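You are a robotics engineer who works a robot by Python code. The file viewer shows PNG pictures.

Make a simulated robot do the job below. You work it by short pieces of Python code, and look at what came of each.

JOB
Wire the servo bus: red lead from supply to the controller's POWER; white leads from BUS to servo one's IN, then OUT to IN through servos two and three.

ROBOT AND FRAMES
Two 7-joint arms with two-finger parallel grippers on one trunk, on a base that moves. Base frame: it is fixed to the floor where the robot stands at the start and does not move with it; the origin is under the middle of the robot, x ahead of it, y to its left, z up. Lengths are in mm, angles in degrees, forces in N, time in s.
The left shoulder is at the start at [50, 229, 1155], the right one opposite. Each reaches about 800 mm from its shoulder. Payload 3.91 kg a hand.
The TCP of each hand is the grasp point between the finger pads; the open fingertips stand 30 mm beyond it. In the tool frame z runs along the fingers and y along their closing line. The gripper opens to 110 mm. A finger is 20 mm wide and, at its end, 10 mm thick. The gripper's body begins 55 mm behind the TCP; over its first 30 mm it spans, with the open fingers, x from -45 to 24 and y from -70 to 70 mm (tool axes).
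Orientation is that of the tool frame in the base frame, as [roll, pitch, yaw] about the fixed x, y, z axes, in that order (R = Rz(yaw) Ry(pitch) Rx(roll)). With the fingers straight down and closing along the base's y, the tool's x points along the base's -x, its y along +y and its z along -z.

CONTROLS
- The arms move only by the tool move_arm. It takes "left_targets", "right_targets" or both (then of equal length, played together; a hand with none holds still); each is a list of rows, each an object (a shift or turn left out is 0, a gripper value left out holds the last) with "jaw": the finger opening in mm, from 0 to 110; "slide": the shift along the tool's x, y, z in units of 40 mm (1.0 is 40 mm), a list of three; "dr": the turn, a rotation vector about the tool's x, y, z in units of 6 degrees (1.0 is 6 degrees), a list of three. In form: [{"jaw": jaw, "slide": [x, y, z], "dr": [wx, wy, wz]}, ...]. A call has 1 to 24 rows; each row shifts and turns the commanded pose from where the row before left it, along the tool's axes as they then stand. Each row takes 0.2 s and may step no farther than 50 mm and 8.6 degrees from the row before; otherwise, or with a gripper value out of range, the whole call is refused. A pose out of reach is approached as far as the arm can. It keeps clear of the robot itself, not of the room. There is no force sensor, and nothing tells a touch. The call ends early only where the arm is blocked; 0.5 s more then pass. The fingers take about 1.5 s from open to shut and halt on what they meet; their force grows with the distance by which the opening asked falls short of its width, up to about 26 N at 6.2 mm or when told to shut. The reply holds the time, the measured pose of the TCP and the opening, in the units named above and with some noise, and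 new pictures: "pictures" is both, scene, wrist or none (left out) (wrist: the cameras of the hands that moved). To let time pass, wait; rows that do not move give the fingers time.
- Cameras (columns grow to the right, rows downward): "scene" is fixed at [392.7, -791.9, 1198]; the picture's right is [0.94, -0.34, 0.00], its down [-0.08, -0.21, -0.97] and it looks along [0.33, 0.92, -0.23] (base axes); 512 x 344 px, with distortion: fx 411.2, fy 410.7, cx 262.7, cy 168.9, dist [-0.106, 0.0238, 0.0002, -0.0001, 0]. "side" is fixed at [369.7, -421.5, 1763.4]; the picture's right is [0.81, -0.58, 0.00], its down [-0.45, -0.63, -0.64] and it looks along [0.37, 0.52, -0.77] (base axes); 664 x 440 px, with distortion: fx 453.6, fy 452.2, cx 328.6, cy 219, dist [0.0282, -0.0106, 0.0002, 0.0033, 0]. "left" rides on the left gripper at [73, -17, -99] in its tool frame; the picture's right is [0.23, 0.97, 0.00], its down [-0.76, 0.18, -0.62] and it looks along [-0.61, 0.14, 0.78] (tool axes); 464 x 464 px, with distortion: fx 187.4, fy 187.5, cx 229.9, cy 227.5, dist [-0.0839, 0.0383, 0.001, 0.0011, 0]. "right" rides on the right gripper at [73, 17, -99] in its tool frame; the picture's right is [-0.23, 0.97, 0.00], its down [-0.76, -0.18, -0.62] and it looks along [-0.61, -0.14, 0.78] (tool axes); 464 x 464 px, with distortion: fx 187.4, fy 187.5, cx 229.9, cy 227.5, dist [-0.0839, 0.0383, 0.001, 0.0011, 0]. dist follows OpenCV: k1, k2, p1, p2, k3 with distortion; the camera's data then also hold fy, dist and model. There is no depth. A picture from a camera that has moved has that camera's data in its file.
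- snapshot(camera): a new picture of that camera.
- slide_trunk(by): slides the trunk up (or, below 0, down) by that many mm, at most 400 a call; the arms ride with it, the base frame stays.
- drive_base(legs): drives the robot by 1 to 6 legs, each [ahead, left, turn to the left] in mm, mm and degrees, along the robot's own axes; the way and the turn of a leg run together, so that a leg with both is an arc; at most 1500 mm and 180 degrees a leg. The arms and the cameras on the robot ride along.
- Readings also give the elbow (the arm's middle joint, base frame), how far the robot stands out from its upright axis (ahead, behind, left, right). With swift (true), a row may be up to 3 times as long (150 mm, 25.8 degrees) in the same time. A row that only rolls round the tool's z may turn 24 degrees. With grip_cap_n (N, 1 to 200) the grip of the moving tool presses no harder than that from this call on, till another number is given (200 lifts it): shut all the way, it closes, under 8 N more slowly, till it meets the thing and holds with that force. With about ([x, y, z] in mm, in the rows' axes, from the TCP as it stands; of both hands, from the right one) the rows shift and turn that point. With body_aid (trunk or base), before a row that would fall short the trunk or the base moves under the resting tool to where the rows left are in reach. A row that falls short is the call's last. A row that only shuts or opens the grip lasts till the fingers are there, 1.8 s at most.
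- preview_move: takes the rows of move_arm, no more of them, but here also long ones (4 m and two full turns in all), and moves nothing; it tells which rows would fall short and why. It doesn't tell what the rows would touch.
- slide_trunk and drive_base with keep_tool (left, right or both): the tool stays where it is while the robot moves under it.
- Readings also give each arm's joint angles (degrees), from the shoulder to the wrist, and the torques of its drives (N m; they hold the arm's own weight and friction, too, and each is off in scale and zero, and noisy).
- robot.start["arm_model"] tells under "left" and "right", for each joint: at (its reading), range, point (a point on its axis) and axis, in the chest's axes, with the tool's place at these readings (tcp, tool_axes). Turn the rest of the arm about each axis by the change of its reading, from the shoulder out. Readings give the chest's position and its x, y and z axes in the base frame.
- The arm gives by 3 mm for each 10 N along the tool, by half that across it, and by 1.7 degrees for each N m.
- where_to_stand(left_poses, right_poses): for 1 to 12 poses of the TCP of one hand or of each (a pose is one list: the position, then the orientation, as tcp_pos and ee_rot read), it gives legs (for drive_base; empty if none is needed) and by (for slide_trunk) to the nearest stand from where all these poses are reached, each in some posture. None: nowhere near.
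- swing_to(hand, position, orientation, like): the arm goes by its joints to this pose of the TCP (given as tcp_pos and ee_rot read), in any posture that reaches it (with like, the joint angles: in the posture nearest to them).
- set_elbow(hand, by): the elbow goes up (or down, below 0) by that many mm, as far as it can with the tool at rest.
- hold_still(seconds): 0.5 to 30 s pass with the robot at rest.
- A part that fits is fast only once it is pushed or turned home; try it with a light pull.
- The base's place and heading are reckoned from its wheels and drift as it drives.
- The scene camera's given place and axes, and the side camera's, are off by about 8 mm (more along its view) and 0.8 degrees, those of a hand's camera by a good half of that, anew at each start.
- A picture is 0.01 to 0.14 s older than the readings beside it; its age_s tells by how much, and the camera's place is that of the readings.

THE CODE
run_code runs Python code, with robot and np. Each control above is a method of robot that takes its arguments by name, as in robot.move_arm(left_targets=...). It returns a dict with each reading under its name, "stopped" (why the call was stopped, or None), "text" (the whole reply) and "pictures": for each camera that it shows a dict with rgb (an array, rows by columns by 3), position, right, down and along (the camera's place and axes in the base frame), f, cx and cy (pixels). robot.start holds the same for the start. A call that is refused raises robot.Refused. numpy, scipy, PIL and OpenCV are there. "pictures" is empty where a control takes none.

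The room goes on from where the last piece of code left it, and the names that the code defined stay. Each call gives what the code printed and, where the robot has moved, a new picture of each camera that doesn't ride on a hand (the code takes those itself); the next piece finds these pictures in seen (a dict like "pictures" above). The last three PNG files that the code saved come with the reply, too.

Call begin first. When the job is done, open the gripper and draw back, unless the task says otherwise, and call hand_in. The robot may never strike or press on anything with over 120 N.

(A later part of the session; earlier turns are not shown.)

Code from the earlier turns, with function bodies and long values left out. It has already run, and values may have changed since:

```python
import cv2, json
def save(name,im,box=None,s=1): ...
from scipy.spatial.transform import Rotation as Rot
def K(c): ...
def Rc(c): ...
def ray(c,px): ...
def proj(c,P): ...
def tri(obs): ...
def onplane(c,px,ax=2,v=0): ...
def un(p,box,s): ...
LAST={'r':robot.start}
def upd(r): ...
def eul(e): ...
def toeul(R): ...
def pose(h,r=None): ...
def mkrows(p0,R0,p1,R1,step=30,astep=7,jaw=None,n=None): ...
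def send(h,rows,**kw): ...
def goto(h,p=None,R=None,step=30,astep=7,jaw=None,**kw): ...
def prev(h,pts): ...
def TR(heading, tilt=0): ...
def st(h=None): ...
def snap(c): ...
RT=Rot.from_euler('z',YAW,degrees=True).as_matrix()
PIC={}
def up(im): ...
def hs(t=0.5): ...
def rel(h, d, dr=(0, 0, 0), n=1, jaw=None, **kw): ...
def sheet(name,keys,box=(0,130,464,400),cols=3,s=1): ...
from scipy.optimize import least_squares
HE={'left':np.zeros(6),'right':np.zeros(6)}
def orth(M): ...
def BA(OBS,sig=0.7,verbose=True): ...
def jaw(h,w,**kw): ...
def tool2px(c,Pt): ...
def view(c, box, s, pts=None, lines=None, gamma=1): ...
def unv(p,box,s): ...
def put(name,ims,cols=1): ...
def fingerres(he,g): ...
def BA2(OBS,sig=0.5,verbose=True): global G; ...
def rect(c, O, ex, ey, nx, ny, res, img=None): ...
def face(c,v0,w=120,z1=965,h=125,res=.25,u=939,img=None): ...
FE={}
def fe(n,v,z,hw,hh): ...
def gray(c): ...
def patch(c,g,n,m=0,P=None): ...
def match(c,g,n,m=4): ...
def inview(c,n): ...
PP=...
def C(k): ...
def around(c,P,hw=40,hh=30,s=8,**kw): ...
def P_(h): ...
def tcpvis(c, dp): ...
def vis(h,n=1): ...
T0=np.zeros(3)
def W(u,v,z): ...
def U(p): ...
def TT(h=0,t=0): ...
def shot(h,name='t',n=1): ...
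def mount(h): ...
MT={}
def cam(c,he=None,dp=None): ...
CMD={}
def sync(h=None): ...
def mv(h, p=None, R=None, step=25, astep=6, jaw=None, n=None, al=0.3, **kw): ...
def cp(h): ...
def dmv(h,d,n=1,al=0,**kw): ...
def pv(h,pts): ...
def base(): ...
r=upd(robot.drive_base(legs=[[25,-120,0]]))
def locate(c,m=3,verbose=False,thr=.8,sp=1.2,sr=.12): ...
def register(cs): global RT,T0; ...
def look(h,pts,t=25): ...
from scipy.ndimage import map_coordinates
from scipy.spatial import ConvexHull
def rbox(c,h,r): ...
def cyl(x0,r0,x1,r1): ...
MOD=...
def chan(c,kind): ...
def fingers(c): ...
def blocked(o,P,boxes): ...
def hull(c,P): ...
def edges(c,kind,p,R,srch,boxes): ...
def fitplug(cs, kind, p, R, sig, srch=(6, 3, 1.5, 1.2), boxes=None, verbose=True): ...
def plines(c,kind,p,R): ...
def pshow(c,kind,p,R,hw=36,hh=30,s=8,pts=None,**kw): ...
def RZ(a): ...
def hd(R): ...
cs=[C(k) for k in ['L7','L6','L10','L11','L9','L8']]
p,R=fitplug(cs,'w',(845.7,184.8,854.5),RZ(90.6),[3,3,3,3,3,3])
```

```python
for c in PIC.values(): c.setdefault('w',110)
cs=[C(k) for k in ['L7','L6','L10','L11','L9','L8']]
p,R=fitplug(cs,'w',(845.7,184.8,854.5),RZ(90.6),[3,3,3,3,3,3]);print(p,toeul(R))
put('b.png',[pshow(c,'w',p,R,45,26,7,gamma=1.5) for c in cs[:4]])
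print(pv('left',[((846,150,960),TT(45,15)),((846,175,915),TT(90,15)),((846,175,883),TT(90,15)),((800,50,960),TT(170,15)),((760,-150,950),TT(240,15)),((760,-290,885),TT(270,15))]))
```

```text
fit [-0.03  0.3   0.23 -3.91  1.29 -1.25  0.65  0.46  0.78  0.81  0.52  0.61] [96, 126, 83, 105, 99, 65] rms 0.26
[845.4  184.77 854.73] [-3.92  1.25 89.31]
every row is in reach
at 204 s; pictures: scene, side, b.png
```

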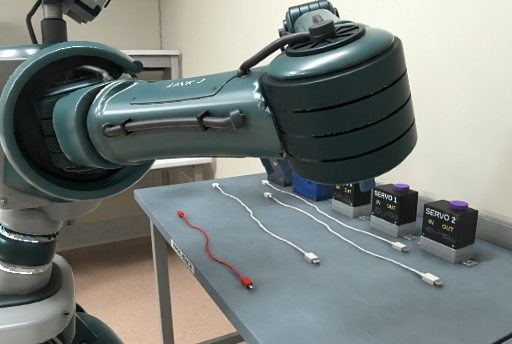

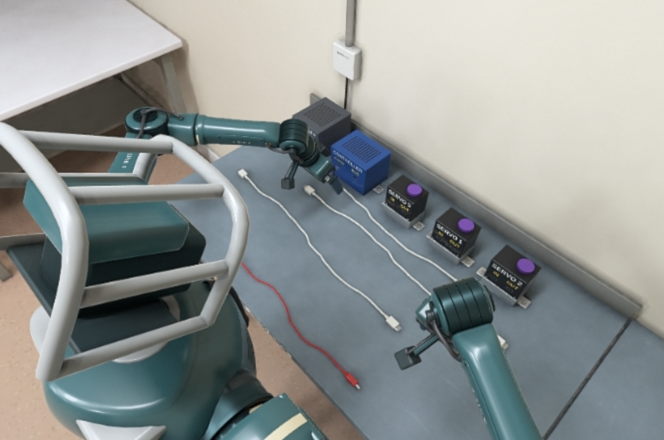

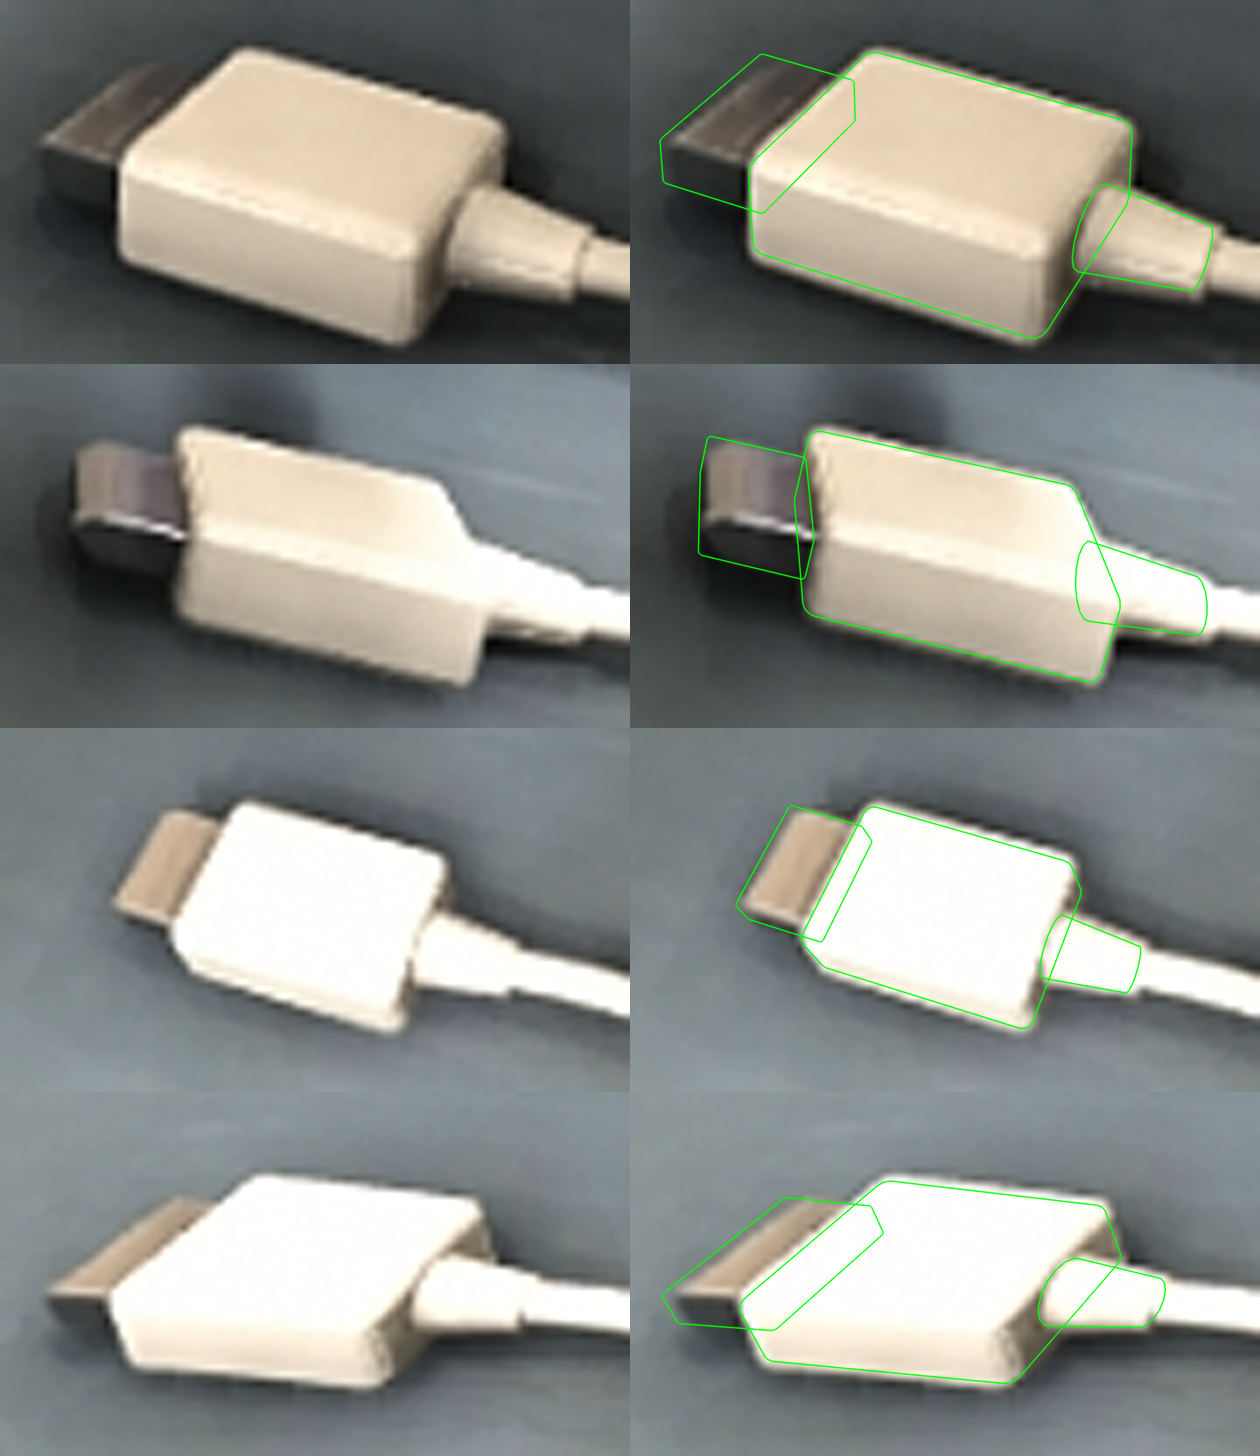

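```python
def fitdims(cs,kind,p,R,r,boxes=None):
    M=MOD[kind];h0=np.array([M['hl'],M['hw'],M['hh']])
    for it in range(3):
        M['body']=rbox((0,0,0),h0,r)
        E=[edges(c,kind,p,R,1.5,fingers(c)) for c in cs]
        def f(x):
            p1=p+R@x[:3];R1=R@Rot.from_rotvec(np.radians(x[3:6])).as_matrix()
            return np.concatenate([((proj(c,(X*(1+x[6:9]/h0))@R1.T+p1)-Q)*N).sum(1)+x[9] for c,(X,N,Q) in zip(cs,E)]+[[x[9]*.5]])
        s=least_squares(f,np.zeros(10),loss='soft_l1',f_scale=.3);x=s.x
        p=p+R@x[:3];R=R@Rot.from_rotvec(np.radians(x[3:6])).as_matrix();h0=h0+x[6:9]
    print(r,h0,'bias',x[9],p,toeul(R),'rms %.3f'%np.sqrt(np.mean(s.fun**2)));return h0,p,R
for r_ in (.8,1.2,1.6): fitdims(cs,'w',p,R,r_)
cs2=[C(k) for k in ['R0','R1','R4','R5','R6','R3']]
P0=tri([(C('R0'),(463-324,463-(181+130))),(C('R4'),(463-334,463-(452-270+130))),(C('R6'),(463-(1340-928),463-(411-270+130)))]);print(P0)
p2,R2=fitplug(cs2,'w',P0[0],RZ(-90),[3,3,3,3,3,8]);fitdims(cs2,'w',p2,R2,1.2)
```

```text
0.8 [12.57  8.13  5.08] bias 0.08990690234894395 [845.46 184.64 854.72] [ 1.96  0.31 90.16] rms 0.240
1.2 [12.68  8.24  5.2 ] bias 0.0824952535344796 [845.46 184.65 854.72] [ 1.82  0.21 90.27] rms 0.235
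1.6 [12.81  8.38  5.32] bias 0.03717261961566176 [845.46 184.65 854.71] [ 1.67  0.21 90.27] rms 0.221
(array([ 848.36, -412.93,  854.28]), array([0.99, 0.59, 1.56]))
fit [-2.69  0.08  1.31 -0.38  0.79  0.97 -0.02  0.01 -0.02 -0.03 -0.2  -0.07] [95, 125, 96, 80, 92, 56] rms 0.26
1.2 [12.75  8.32  5.22] bias -0.09371471138405693 [ 848.43 -410.25  855.61] [ -0.45   0.93 -88.86] rms 0.278
at 204 s; pictures: none, as the robot has not moved
```

```python
MOD['w']=dict(body=rbox((0,0,0),(12.8,8.35,5.3),1.6),tip=rbox((17.2,0,0),(4.5,6,2.25),.5),rel=cyl(-12.75,3.6,-22.7,2.6),L=21.7,hl=12.8,hw=8.35,hh=5.3)
ZT=849.8;TI=15
def gpose(p,h,kind='w',dz=0,back=4.5,t=None):
    t=TI if t is None else t;a=np.radians(t)
    x=MOD[kind]['hl']-back-(30*np.sin(a)+10*np.cos(a))
    q=np.array(p,float)+RZ(h)@[x,0,0];q[2]=ZT+1.3+30*np.cos(a)+10*np.sin(a)+dz
    return q,TT(h,t)
pB=np.array([845.5,184.65,855]);hB=90.2
mv('left',(840,150,960),TT(45,15),jaw=40);mv('left',*gpose(pB,hB,dz=25));hs()
c=cam(shot('left','t',2));p,R=fitplug([c],'w',pB,RZ(hB),[4,4,.1,.1,.1,5]);print(p,hd(R))
put('a.png',[pshow(c,'w',p,R,45,40,7)]);save('b.png',up(c['rgb']),None,2)
```

```text
fit [ 0.9  -0.53 -0.   -0.01  0.    0.19  0.07] [89] rms 0.17
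[846.02 185.55 855.  ] 90.39139065641072
at 208 s; pictures: scene, side, a.png, b.png
```

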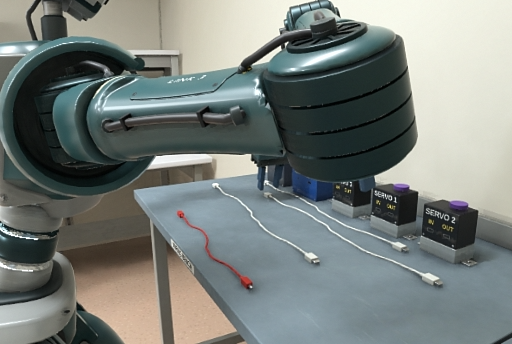

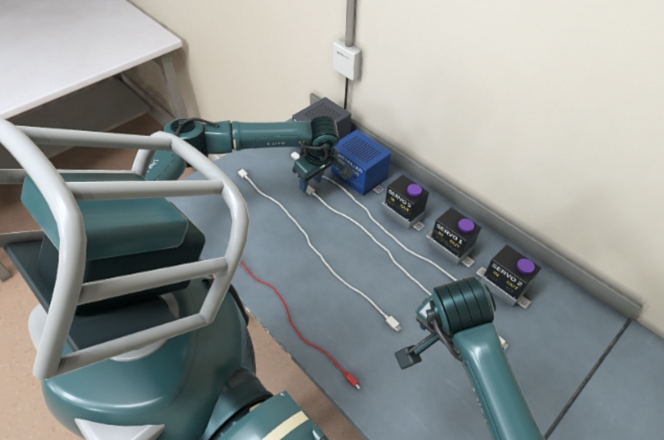

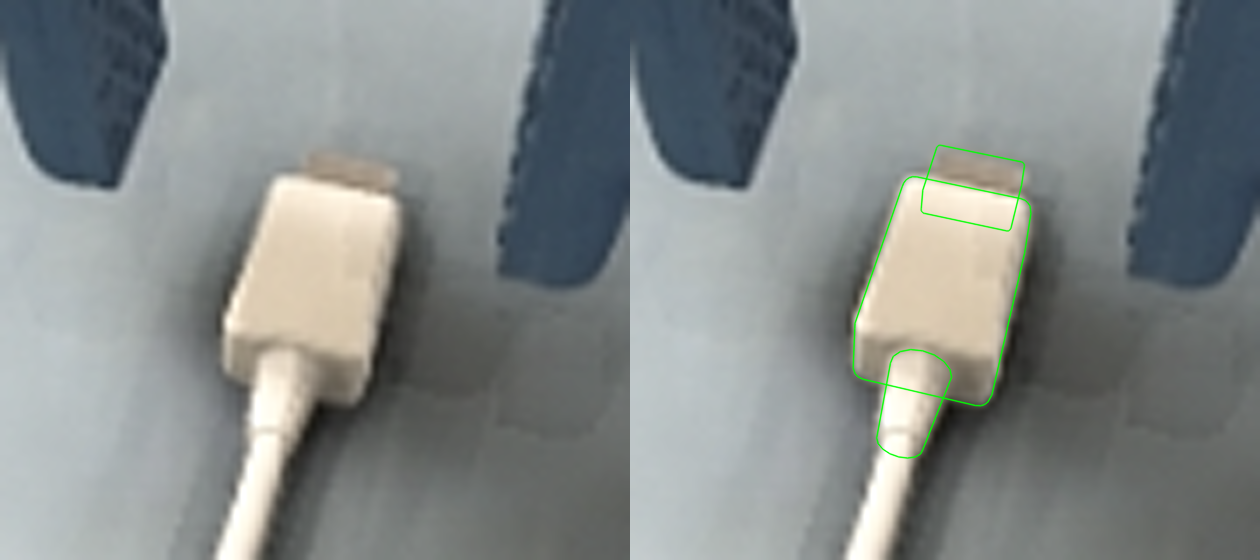

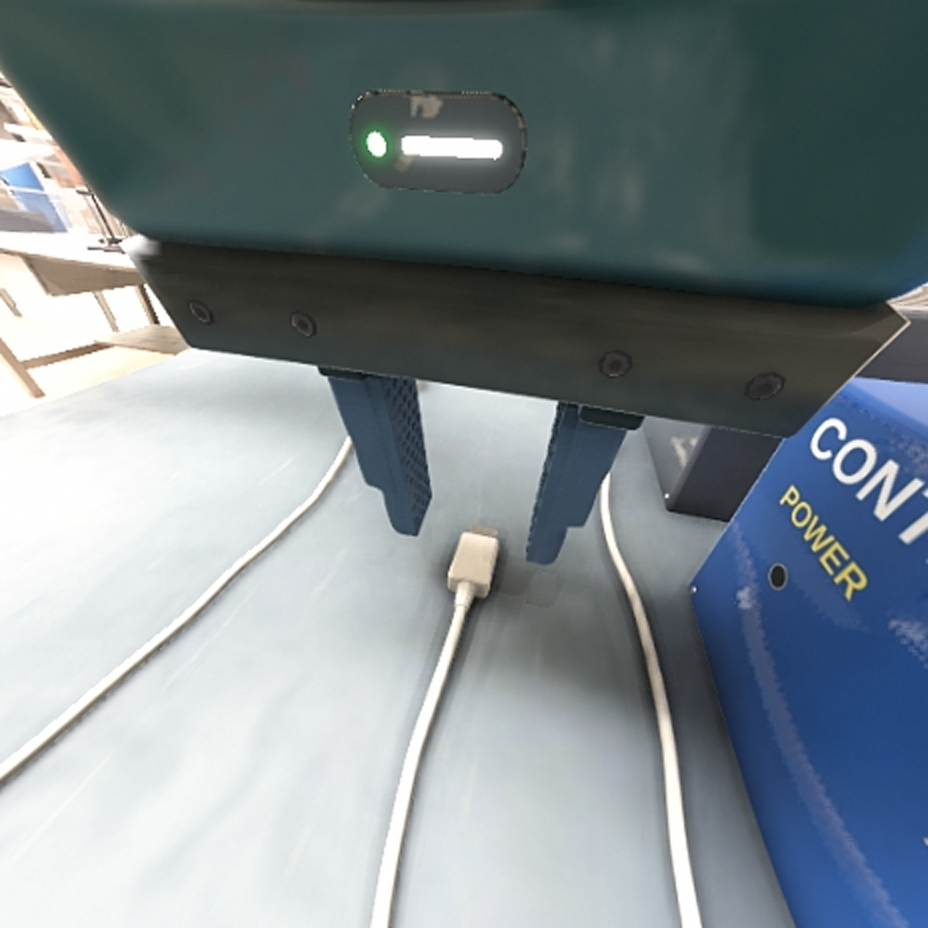

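```python
def ortho(c,p,w=120,res=.25,z=None):
    z=ZT+8 if z is None else z;n=int(w/res)
    return rect(c,(p[0]+w/2,p[1]+w/2,z),(0,-1,0),(-1,0,0),n,n,res)
def findplug(c,kind,p,h,rad=22,ang=30):
    # coarse search of the outline on the bench
    M=MOD[kind];g=cv2.GaussianBlur(chan(c,kind),(0,0),.8);z=ZT+M['hh'];res=.5;n=int(2*(rad+22)/res)
    im=rect(c,(p[0]+n*res/2,p[1]+n*res/2,z),(0,-1,0),(-1,0,0),n,n,res,g);best=(-9,)
    for a in np.arange(h-ang,h+ang+1,3):
        R=RZ(a);m=np.zeros((n,n),np.float32)
        for part in('body','rel'):
            P=M[part]@R.T+[p[0],p[1],z];d=P-c['position'];P=c['position']+d*((z-c['position'][2])/d[:,2])[:,None]
            q=np.c_[(p[1]-P[:,1])/res+n/2,(p[0]-P[:,0])/res+n/2];cv2.fillConvexPoly(m,cv2.convexHull((q*16).astype(np.int32)),1,cv2.LINE_AA,4)
        o=int(rad/res);s=cv2.matchTemplate(im,m[o:n-o,o:n-o],cv2.TM_CCOEFF_NORMED);j,i=np.unravel_index(s.argmax(),s.shape)
        if s[j,i]>best[0]: best=(s[j,i],np.array([p[0]-(j-o)*res,p[1]-(i-o)*res,z]),a)
    return best
def seeplug(h,kind,p,a,coarse=True,**kw):
    hs();c=cam(shot(h,'t',2))
    if coarse: s,p,a=findplug(c,kind,p,a,**kw);print('coarse %.2f'%s,p,a)
    p,R=fitplug([c],kind,p,RZ(a),[4,4,.1,.1,.1,5],srch=(3,2,1.5,1.2));a1=hd(R);a1+=360*round((a-a1)/360)
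    print(h,'plug',p,'%.1f'%a1);return p,a1,pshow(c,kind,p,R,45,35,7)
mv('left',(830,200,950),TT(90,15));mv('left',*gpose((750,367,855),90,dz=35),jaw=60)
mv('right',(700,-280,1000),TT(-45,15),jaw=60);mv('right',*gpose((718,-230,855),-90,dz=35))
pAf,hAf,i1=seeplug('left','w',(750,367,855),90);pAn,hAn,i2=seeplug('right','w',(718,-230,855),-90)
put('a.png',[i1,i2]);st()
```

```text
coarse 0.82 [750.  362.5 855.1] 87
fit [-0.69 -0.67 -0.   -0.    0.   -0.91  0.18] [89] rms 0.13
left plug [750.63 361.77 855.1 ] 86.1
coarse 0.74 [ 716.  -238.5  855.1] -93
fit [ 0.28  0.25  0.    0.    0.   -0.5   0.18] [62] rms 0.26
right plug [ 716.24 -238.79  855.1 ] -93.5
left [696.7, 453.5, 917.6] [-180.0, 15.0, -82.1] 60.1 q [79.7, 67.7, -86.7, 87.0, -107.7, 88.7, -69.4] elbow [406.6, 448.7, 1136.7]
right [742.0, -123.5, 917.8] [-179.9, 15.1, 98.1] 60.4 q [83.6, 23.4, -92.4, 97.4, -100.5, 100.4, -16.4] elbow [674.3, -369.0, 1126.9]
at 217 s; pictures: scene, side, a.png
```

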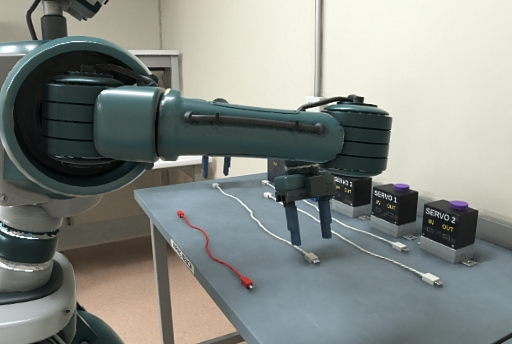

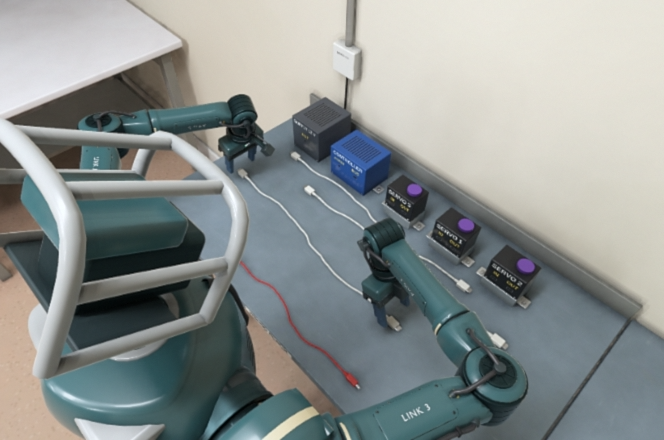

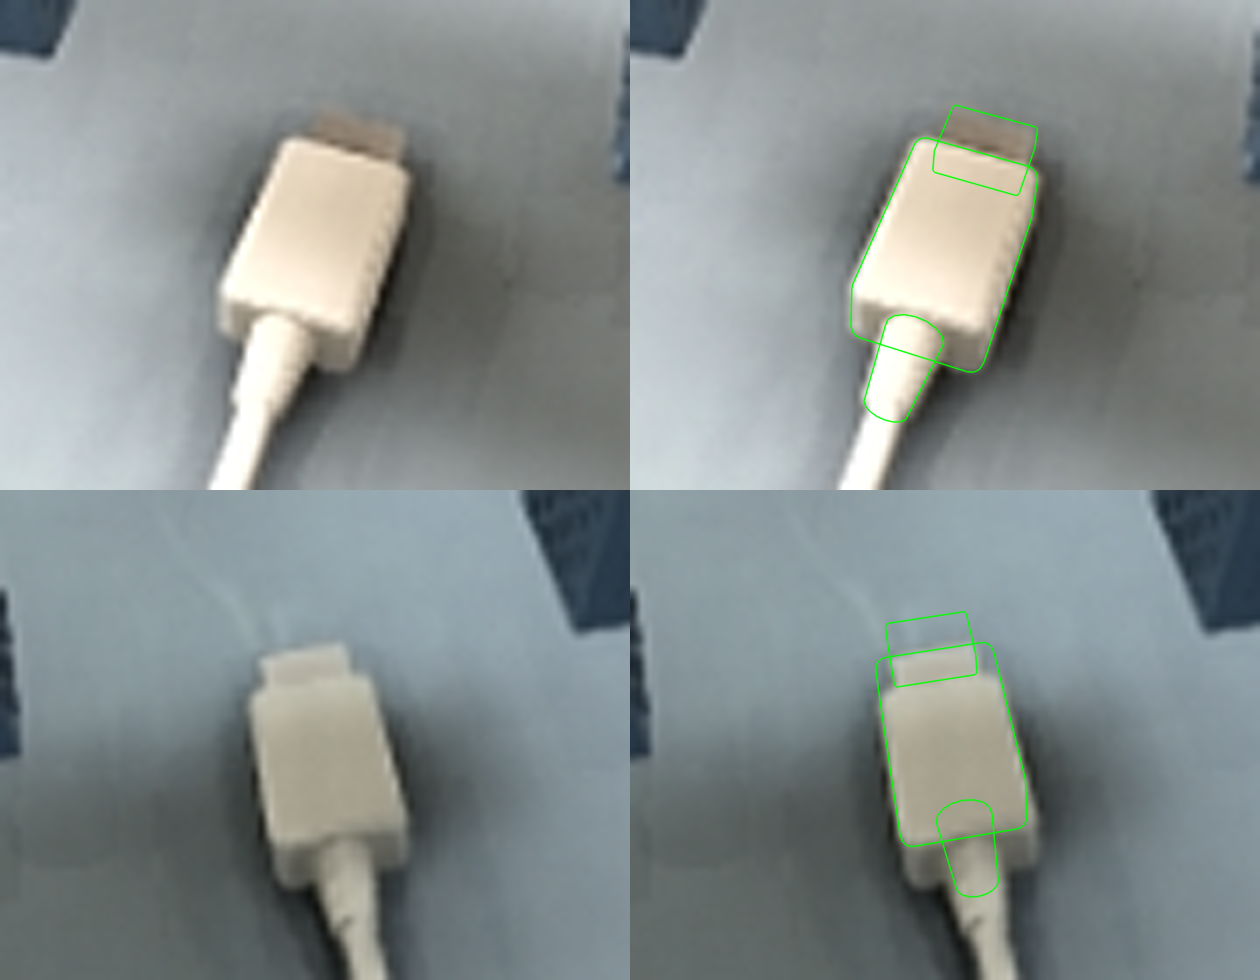

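```python
def chan(c,kind):
    im=c['rgb'].astype(np.float32)
    return im[...,0]*1.3-im[...,2]*.6 if kind=='w' else im[...,0]-(im[...,1]+im[...,2])/2
def findplug(c,kind,p,h,rad=22,ang=30):
    M=MOD[kind];g=cv2.GaussianBlur(chan(c,kind),(0,0),.8);z=ZT+M['hh'];res=.5;n=int(2*(rad+30)/res)
    im=rect(c,(p[0]+n*res/2,p[1]+n*res/2,z),(0,-1,0),(-1,0,0),n,n,res,g);best=(-9,)
    for a in np.arange(h-ang,h+ang+1,3):
        R=RZ(a);m=np.zeros((n,n),np.float32)
        top=M['body'][M['body'][:,2]>0]
        for X,val in([(M['tip'],.75)] if kind=='w' else [])+[(M['body'],.6),(top,1),(M['rel'],1),(cyl(-20,2,-32,2),1)]:
            P=X@R.T+[p[0],p[1],z];d=P-c['position'];P=c['position']+d*((z-c['position'][2])/d[:,2])[:,None]
            q=np.c_[(p[1]-P[:,1])/res+n/2,(p[0]-P[:,0])/res+n/2];cv2.fillConvexPoly(m,cv2.convexHull((q*16).astype(np.int32)),val,cv2.LINE_8,4)
        o=int(rad/res);s=cv2.matchTemplate(im,m[o:n-o,o:n-o],cv2.TM_CCOEFF_NORMED);j,i=np.unravel_index(s.argmax(),s.shape)
        if s[j,i]>best[0]: best=(s[j,i],np.array([p[0]-(j-o)*res,p[1]-(i-o)*res,z]),a)
    return best
def seeplug(h,kind,p,a,coarse=True,**kw):
    hs();c=cam(shot(h,'t',2))
    if coarse: s,p,a=findplug(c,kind,p,a,**kw);print('coarse %.2f'%s,p,a)
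    p,R=fitplug([c],kind,p,RZ(a),[4,4,.1,.1,.1,5],srch=(2,1.5,1.2));a1=hd(R);a1+=360*round((a-a1)/360)
    print(h,'plug',p,'%.1f'%a1);return p,a1,pshow(c,kind,p,R,45,35,7)
pAf,hAf,i1=seeplug('left','w',(750,367,855),90);pAn,hAn,i2=seeplug('right','w',(718,-230,855),-90)
put('a.png',[i1,i2])
```

```text
coarse 0.83 [750.5 362.  855.1] 87
fit [-0.22 -0.12 -0.   -0.01  0.   -0.88  0.18] [89] rms 0.13
left plug [750.61 361.78 855.1 ] 86.1
coarse 0.83 [ 716.5 -234.5  855.1] -93
fit [-1.84 -0.02 -0.    0.    0.    0.21  0.13] [81] rms 0.14
right plug [ 716.57 -232.66  855.1 ] -92.8
at 218 s; pictures: scene, side, a.png
```

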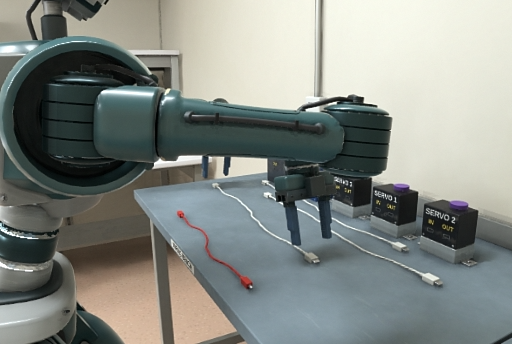

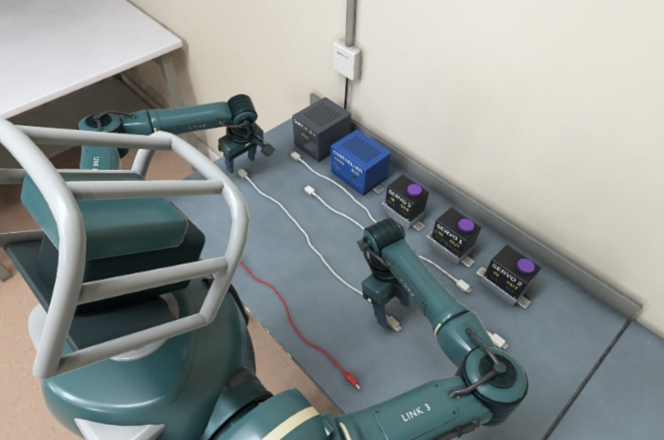

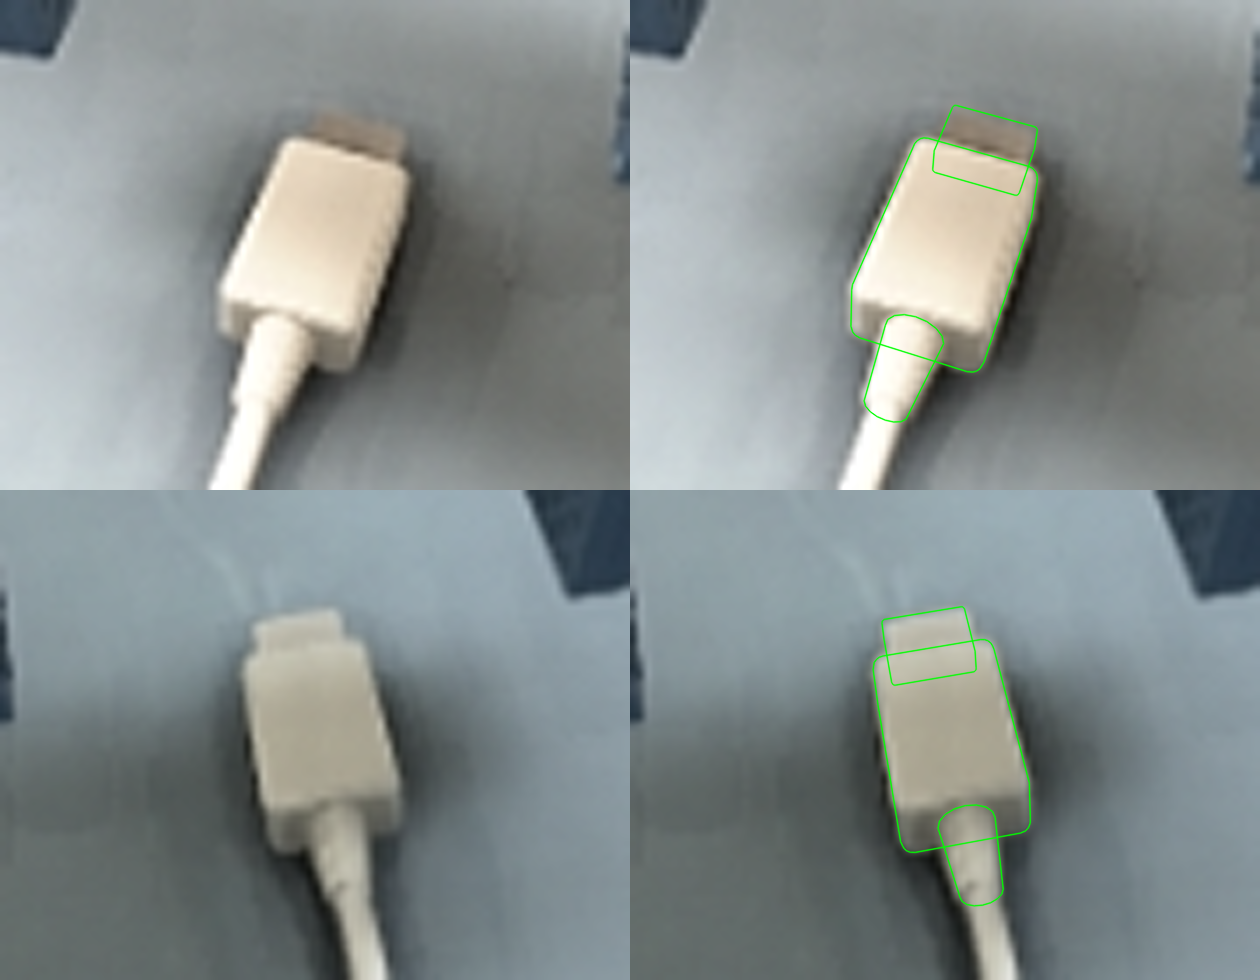

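```python
IH={}
def grasp(h,kind,p,a,op=32,dz=0,**kw):
    mv(h,*gpose(p,a,kind,dz=dz+12,**kw),jaw=op);jaw(h,op)
    mv(h,*gpose(p,a,kind,dz=dz,**kw),step=6,al=0);hs()
    tgt=gpose(p,a,kind,dz=dz,**kw)[0];print(h,'at grasp, off',P_(h)-tgt)
    jaw(h,0);hs();print('width',LAST['r'][h+'_gripper_width'],'off',P_(h)-tgt)
    c=cam(shot(h,'g'+h,2));Rp=RZ(a)
    q=(np.array(p)-c['pt'])@c['Rt'];q[1]=0;Rq=np.array(TR(0,kw.get('t',TI))).T
    IH[h]=(q,Rq,kind);return inhand(h,c,[2,.3,.5,.3,1,.3])
def inhand(h,c=None,sig=[2,.3,.5,.3,1,.3],keep=True):
    c=cam(shot(h,'t',2)) if c is None else c;q,Rq,kind=IH[h]
    p,R=fitplug([c],kind,c['pt']+c['Rt']@q,c['Rt']@Rq,sig,srch=(3,1.5,1.2))
    if keep: IH[h]=((p-c['pt'])@c['Rt'],c['Rt'].T@R,kind)
    print(h,'in hand',(p-c['pt'])@c['Rt'],'plug angles',toeul(R));return pshow(c,kind,p,R,45,35,7)
i1=grasp('left','w',pAf,hAf);i2=grasp('right','w',pAn,hAn);put('a.png',[i1,i2])
```

```text
left at grasp, off [ 1.02  0.23 -0.67]
width 15.9 off [ 1.02  0.23 -0.67]
fit [ 0.96  0.11  0.15 -0.    0.1   0.03  0.21] [33] rms 0.21
left in hand [-0.18  0.11 28.65] plug angles [-0.02  0.05 85.79]
right at grasp, off [-0.15 -1.48 -1.27]
width 15.8 off [-0.05 -1.49 -1.07]
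fit [ 0.18 -0.76  0.16 -0.02 -0.17 -0.01  0.18] [31] rms 0.35
right in hand [-1.86 -0.76 29.86] plug angles [ -0.34  -0.27 -92.6 ]
at 225 s; pictures: scene, side, a.png
```

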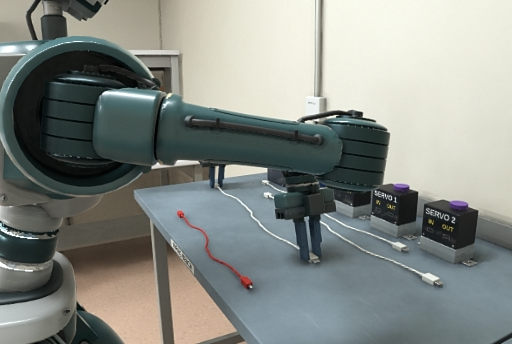

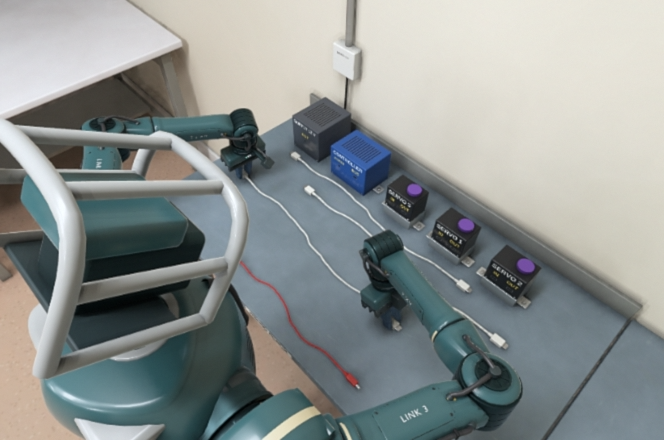

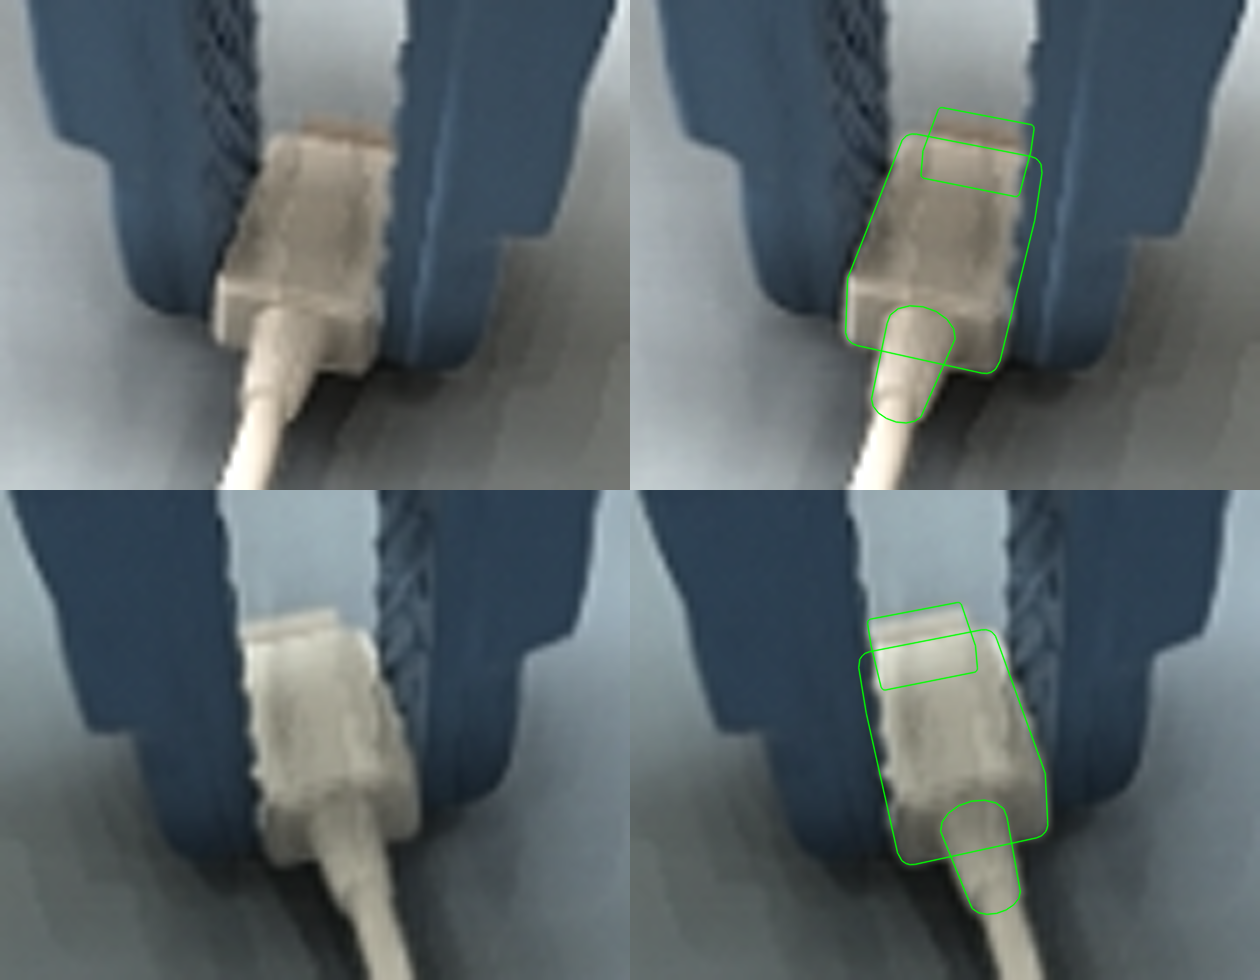

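```python
def mv2(L,R_,step=20,astep=6,al=.3,**kw):
    T={'left':L,'right':R_};tg={};n=1
    for h,(p,R) in T.items():
        p0,R0=CMD[h];tg[h]=(W(*p),R0 if R is None else R);n=max(n,len(mkrows(p0,R0,*tg[h],step,astep)))
    rows={h:mkrows(*CMD[h],*tg[h],n=n) for h in T}
    for i in range(0,n,24):
        r=upd(robot.move_arm(left_targets=rows['left'][i:i+24],right_targets=rows['right'][i:i+24],**kw))
        if r.get('stopped'): print(r['text']);break
    for h in T:
        p1,R1=tg[h];pm,Rm=pose(h);rv=Rot.from_matrix(R1.T@Rm).as_rotvec();a=al
        if np.linalg.norm(pm-p1)>5 or np.degrees(np.linalg.norm(rv))>2: print(h,'mv2 off',RT.T@(pm-p1),np.degrees(rv));a=1
        CMD[h]=(p1+a*(pm-p1),R1@Rot.from_rotvec(a*rv).as_matrix())
    return r
print(pv('right',[gpose((622,-290,855),-90,dz=70),gpose((622,-290,855),-90)]),pv('left',[gpose((625,300,855),90,dz=70),gpose((625,300,855),90)]))
mv2((cp('left')+[0,-4,80],None),(cp('right')+[0,4,80],None))
mv2(gpose((625,296,855),90,dz=80),gpose((622,-290,855),-90,dz=80))
hs();i1=inhand('left');i2=inhand('right');put('a.png',[i1,i2]);put('b.png',[up(snap('left')['rgb']),up(snap('right')['rgb'])],2)
```

```text
every row is in reach every row is in reach
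fit [-0.19  0.05  0.02  0.   -0.05  0.02  0.03] [32] rms 0.23
left in hand [-0.    0.17 28.58] plug angles [ 0.07 -0.23 90.17]
fit [ 0.    0.07 -0.01  0.   -0.01 -0.02  0.03] [7] rms 0.23
right in hand [-1.86 -0.69 29.87] plug angles [ -0.06  -0.08 -90.08]
at 230 s; pictures: scene, side, a.png, b.png
```

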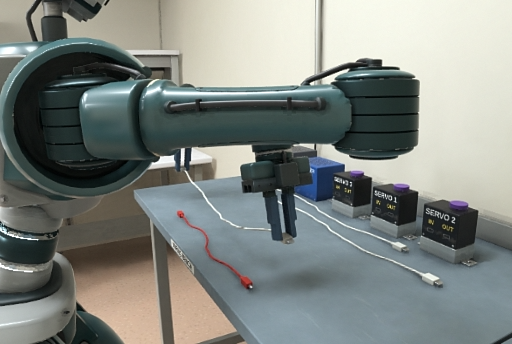

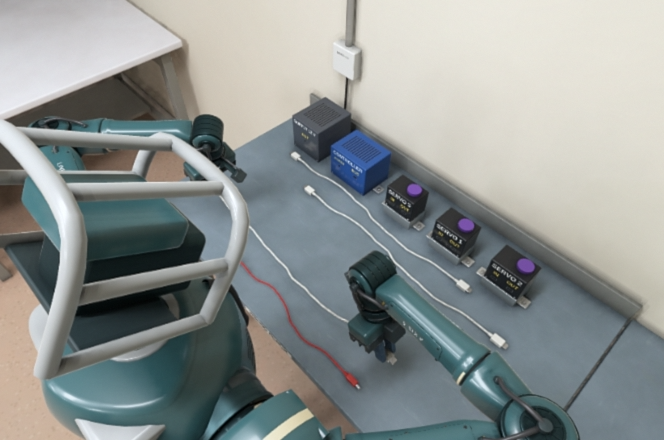

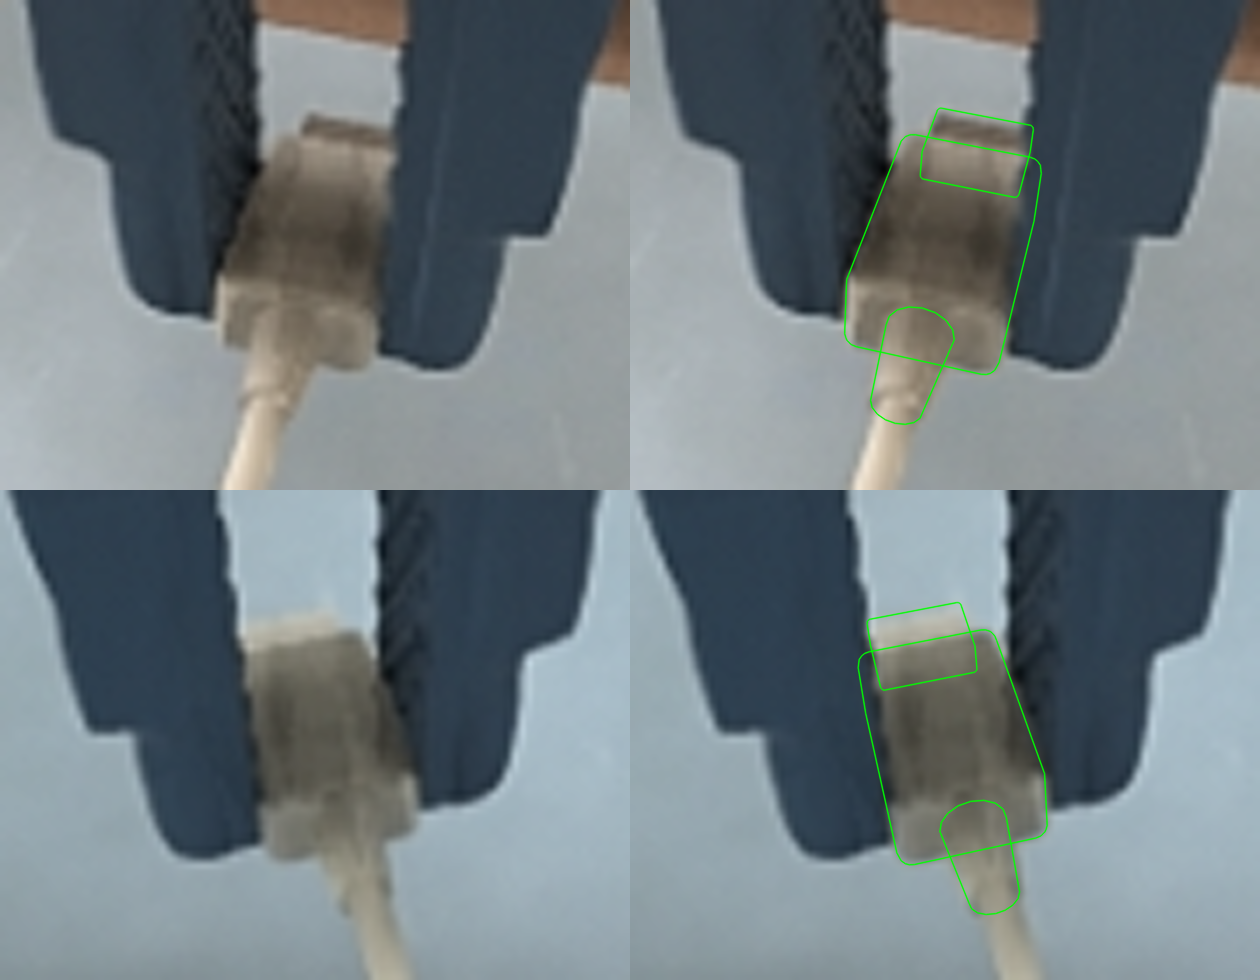

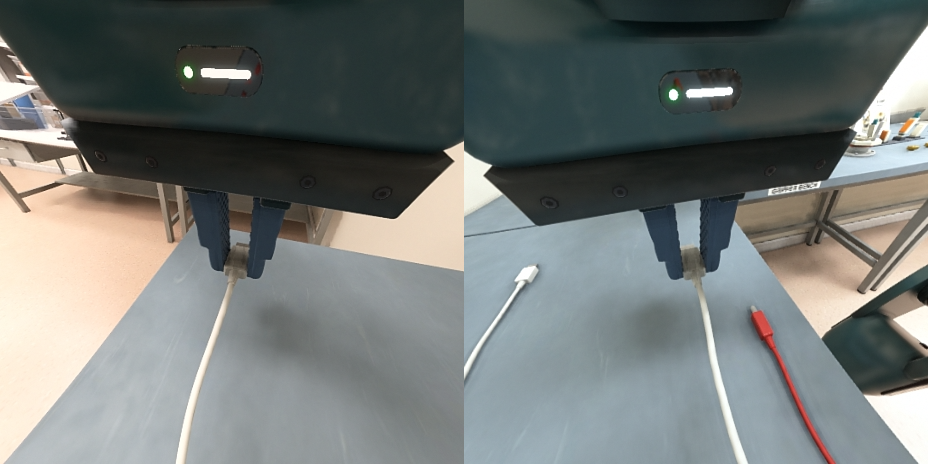

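```python
mv2(gpose((625,300,855),90,dz=12),gpose((622,-292,855),-90,dz=12))
mv2(gpose((625,300,855),90,dz=.5),gpose((622,-292,855),-90,dz=.5),step=6,al=0)
upd(robot.move_arm(left_targets=[{'jaw':34}],right_targets=[{'jaw':34}]))
mv2((cp('left')+[0,0,60],None),(cp('right')+[0,0,60],None))
pBn=np.array([848.4,-410.2,855]);hBn=-88.9
print(pv('right',[gpose(pBn,hBn,dz=60),gpose(pBn,hBn)]))
mv2(gpose(pB,hB,dz=60),gpose(pBn,hBn,dz=60))
upd(robot.move_arm(left_targets=[{'jaw':44}],right_targets=[{'jaw':44}]))
mv2(gpose(pB,hB,dz=25),gpose(pBn,hBn,dz=25))
pB,hB,i1=seeplug('left','w',pB,hB);pBn,hBn,i2=seeplug('right','w',pBn,hBn);put('a.png',[i1,i2]);st()
```

```text
every row is in reach
coarse 0.77 [846.   183.65 855.1 ] 90.2
fit [-0.45 -0.04  0.   -0.    0.    0.3   0.12] [87] rms 0.14
left plug [846.04 183.2  855.1 ] 90.5
coarse 0.85 [ 849.4 -411.2  855.1] -88.9
fit [-0.7   0.33  0.    0.    0.   -0.89  0.32] [87] rms 0.13
right plug [ 849.71 -410.49  855.1 ] -89.8
left [813.4, 286.5, 910.7] [180.0, 15.3, -82.2] 43.9 q [83.5, 36.7, -89.9, 71.1, -106.1, 93.6, -55.1] elbow [546.7, 354.5, 1120.5]
right [893.0, -284.5, 907.8] [179.9, 15.1, 99.0] 44.1 q [88.6, 34.5, -99.2, 70.4, -100.2, 88.8, -54.4] elbow [656.1, -426.3, 1142.8]
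at 239 s; pictures: scene, side, a.png
```

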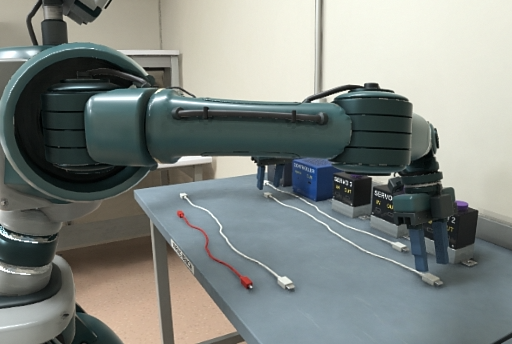

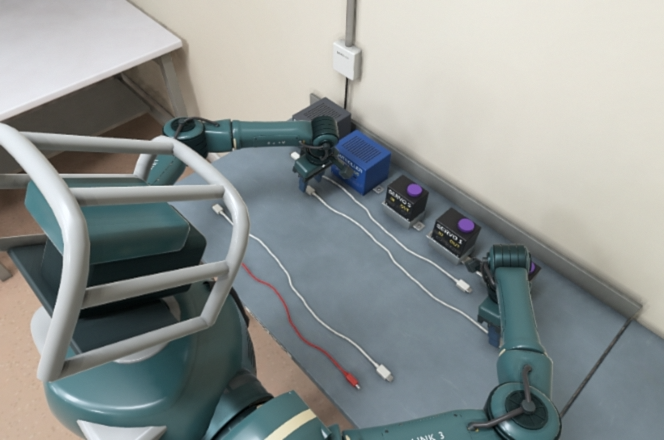

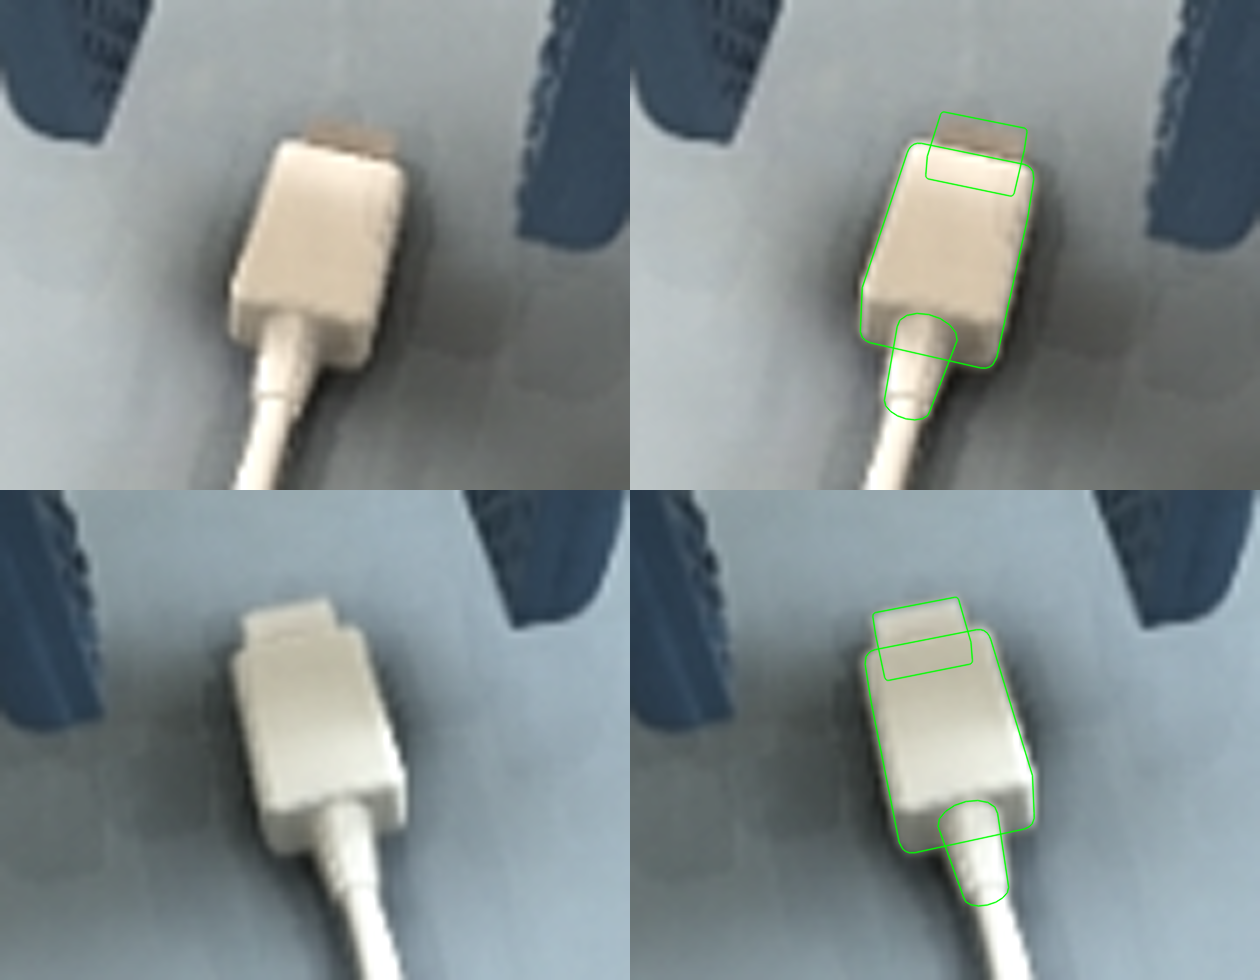

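```python
i1=grasp('left','w',pB,hB);i2=grasp('right','w',pBn,hBn)
mv2((cp('left')+[-5,-4,80],None),(cp('right')+[-5,4,80],None))
mv2(gpose((785,150,855),90,dz=80),gpose((785,-435,855),-90,dz=80))
mv2(gpose((785,150,855),90,dz=40),gpose((785,-437,855),-90,dz=10))
mv('right',*gpose((785,-437,855),-90,dz=.5),step=6,al=0);jaw('right',34);dmv('right',(0,0,80),n=4)
mv('right',(740,-520,1060),TT(-60,15))
st();print(LAST['r']['stands out'])
print(pv('left',[gpose((740,100,855),150,dz=70),gpose((700,-50,855),220,dz=90),gpose((690,-200,855),260,dz=60),gpose((690,-380,855),270,dz=10)]))
```

```text
left at grasp, off [ 0.01 -0.    2.13]
width 15.6 off [ 0.2  -0.13  2.13]
fit [ 1.31  0.15  0.12 -0.03  0.11  0.06  0.04] [22] rms 0.14
left in hand [-2.79  0.15 30.15] plug angles [ 0.13 -0.26 90.67]
right at grasp, off [-1.46  0.48  0.93]
width 15.7 off [-1.36  0.47  1.03]
fit [ 0.03 -0.75  0.13 -0.02 -0.27  0.04  0.15] [34] rms 0.18
right in hand [-0.78 -0.75 30.31] plug angles [  0.03  -0.32 -89.62]
left [756.8, 244.0, 921.7] [179.9, 14.9, -82.4] 15.6 q [83.1, 42.4, -88.8, 90.7, -104.9, 97.8, -42.0] elbow [524.9, 378.9, 1127.5]
right [799.5, -415.6, 1059.8] [179.8, 14.9, 127.9] 33.9 q [103.9, 67.9, -91.1, 102.3, -97.5, 101.0, -88.0] elbow [537.6, -562.4, 1187.4]
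[560.0, 295.0, 486.0, 570.0]
every row is in reach
at 255 s; pictures: scene, side
```

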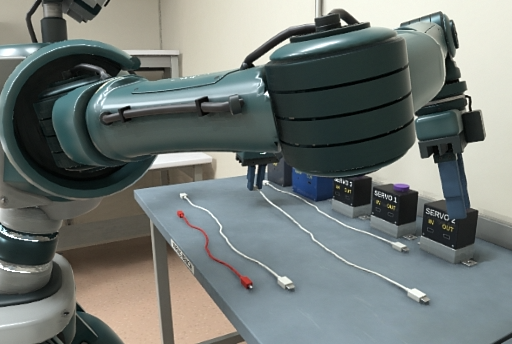

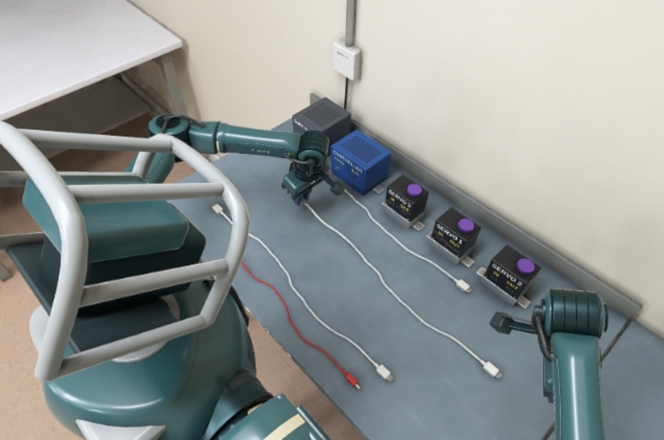

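```python
mv('right',(760,-560,1140),TT(-60,15))
mv('left',*gpose((745,95,855),150,dz=70));mv('left',*gpose((700,-50,855),215,dz=80));hs()
print(LAST['r']['left_gripper_width']);st('left')
```

```text
15.7
left [707.7, 50.3, 961.6] [-179.9, 14.9, 42.6] 15.7 q [84.6, 30.3, -85.1, 95.9, -79.6, 90.0, 100.6] elbow [567.5, 325.4, 1131.4]
at 262 s; pictures: scene, side
```

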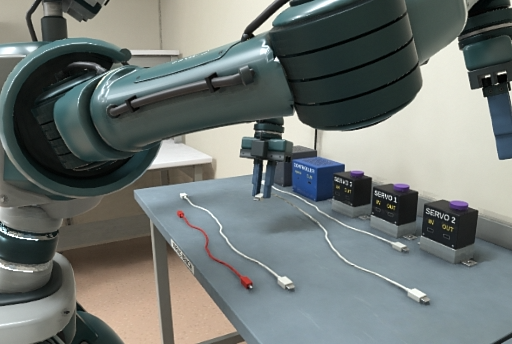

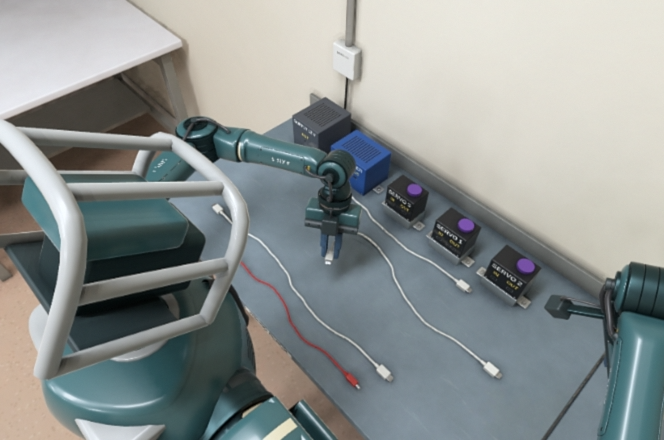

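```python
mv('left',*gpose((685,-200,855),250,dz=60));mv('left',*gpose((690,-380,855),265,dz=25));hs()
print(LAST['r']['left_gripper_width']);st('left');save('a.png',up(snap('left')['rgb']),None,2)
```

```text
15.7
left [730.7, -273.8, 908.8] [179.9, 15.1, 92.3] 15.7 q [80.4, -23.6, -90.2, 52.1, -94.1, 73.3, 159.7] elbow [599.9, 47.3, 1105.0]
at 267 s; pictures: scene, side, a.png
```

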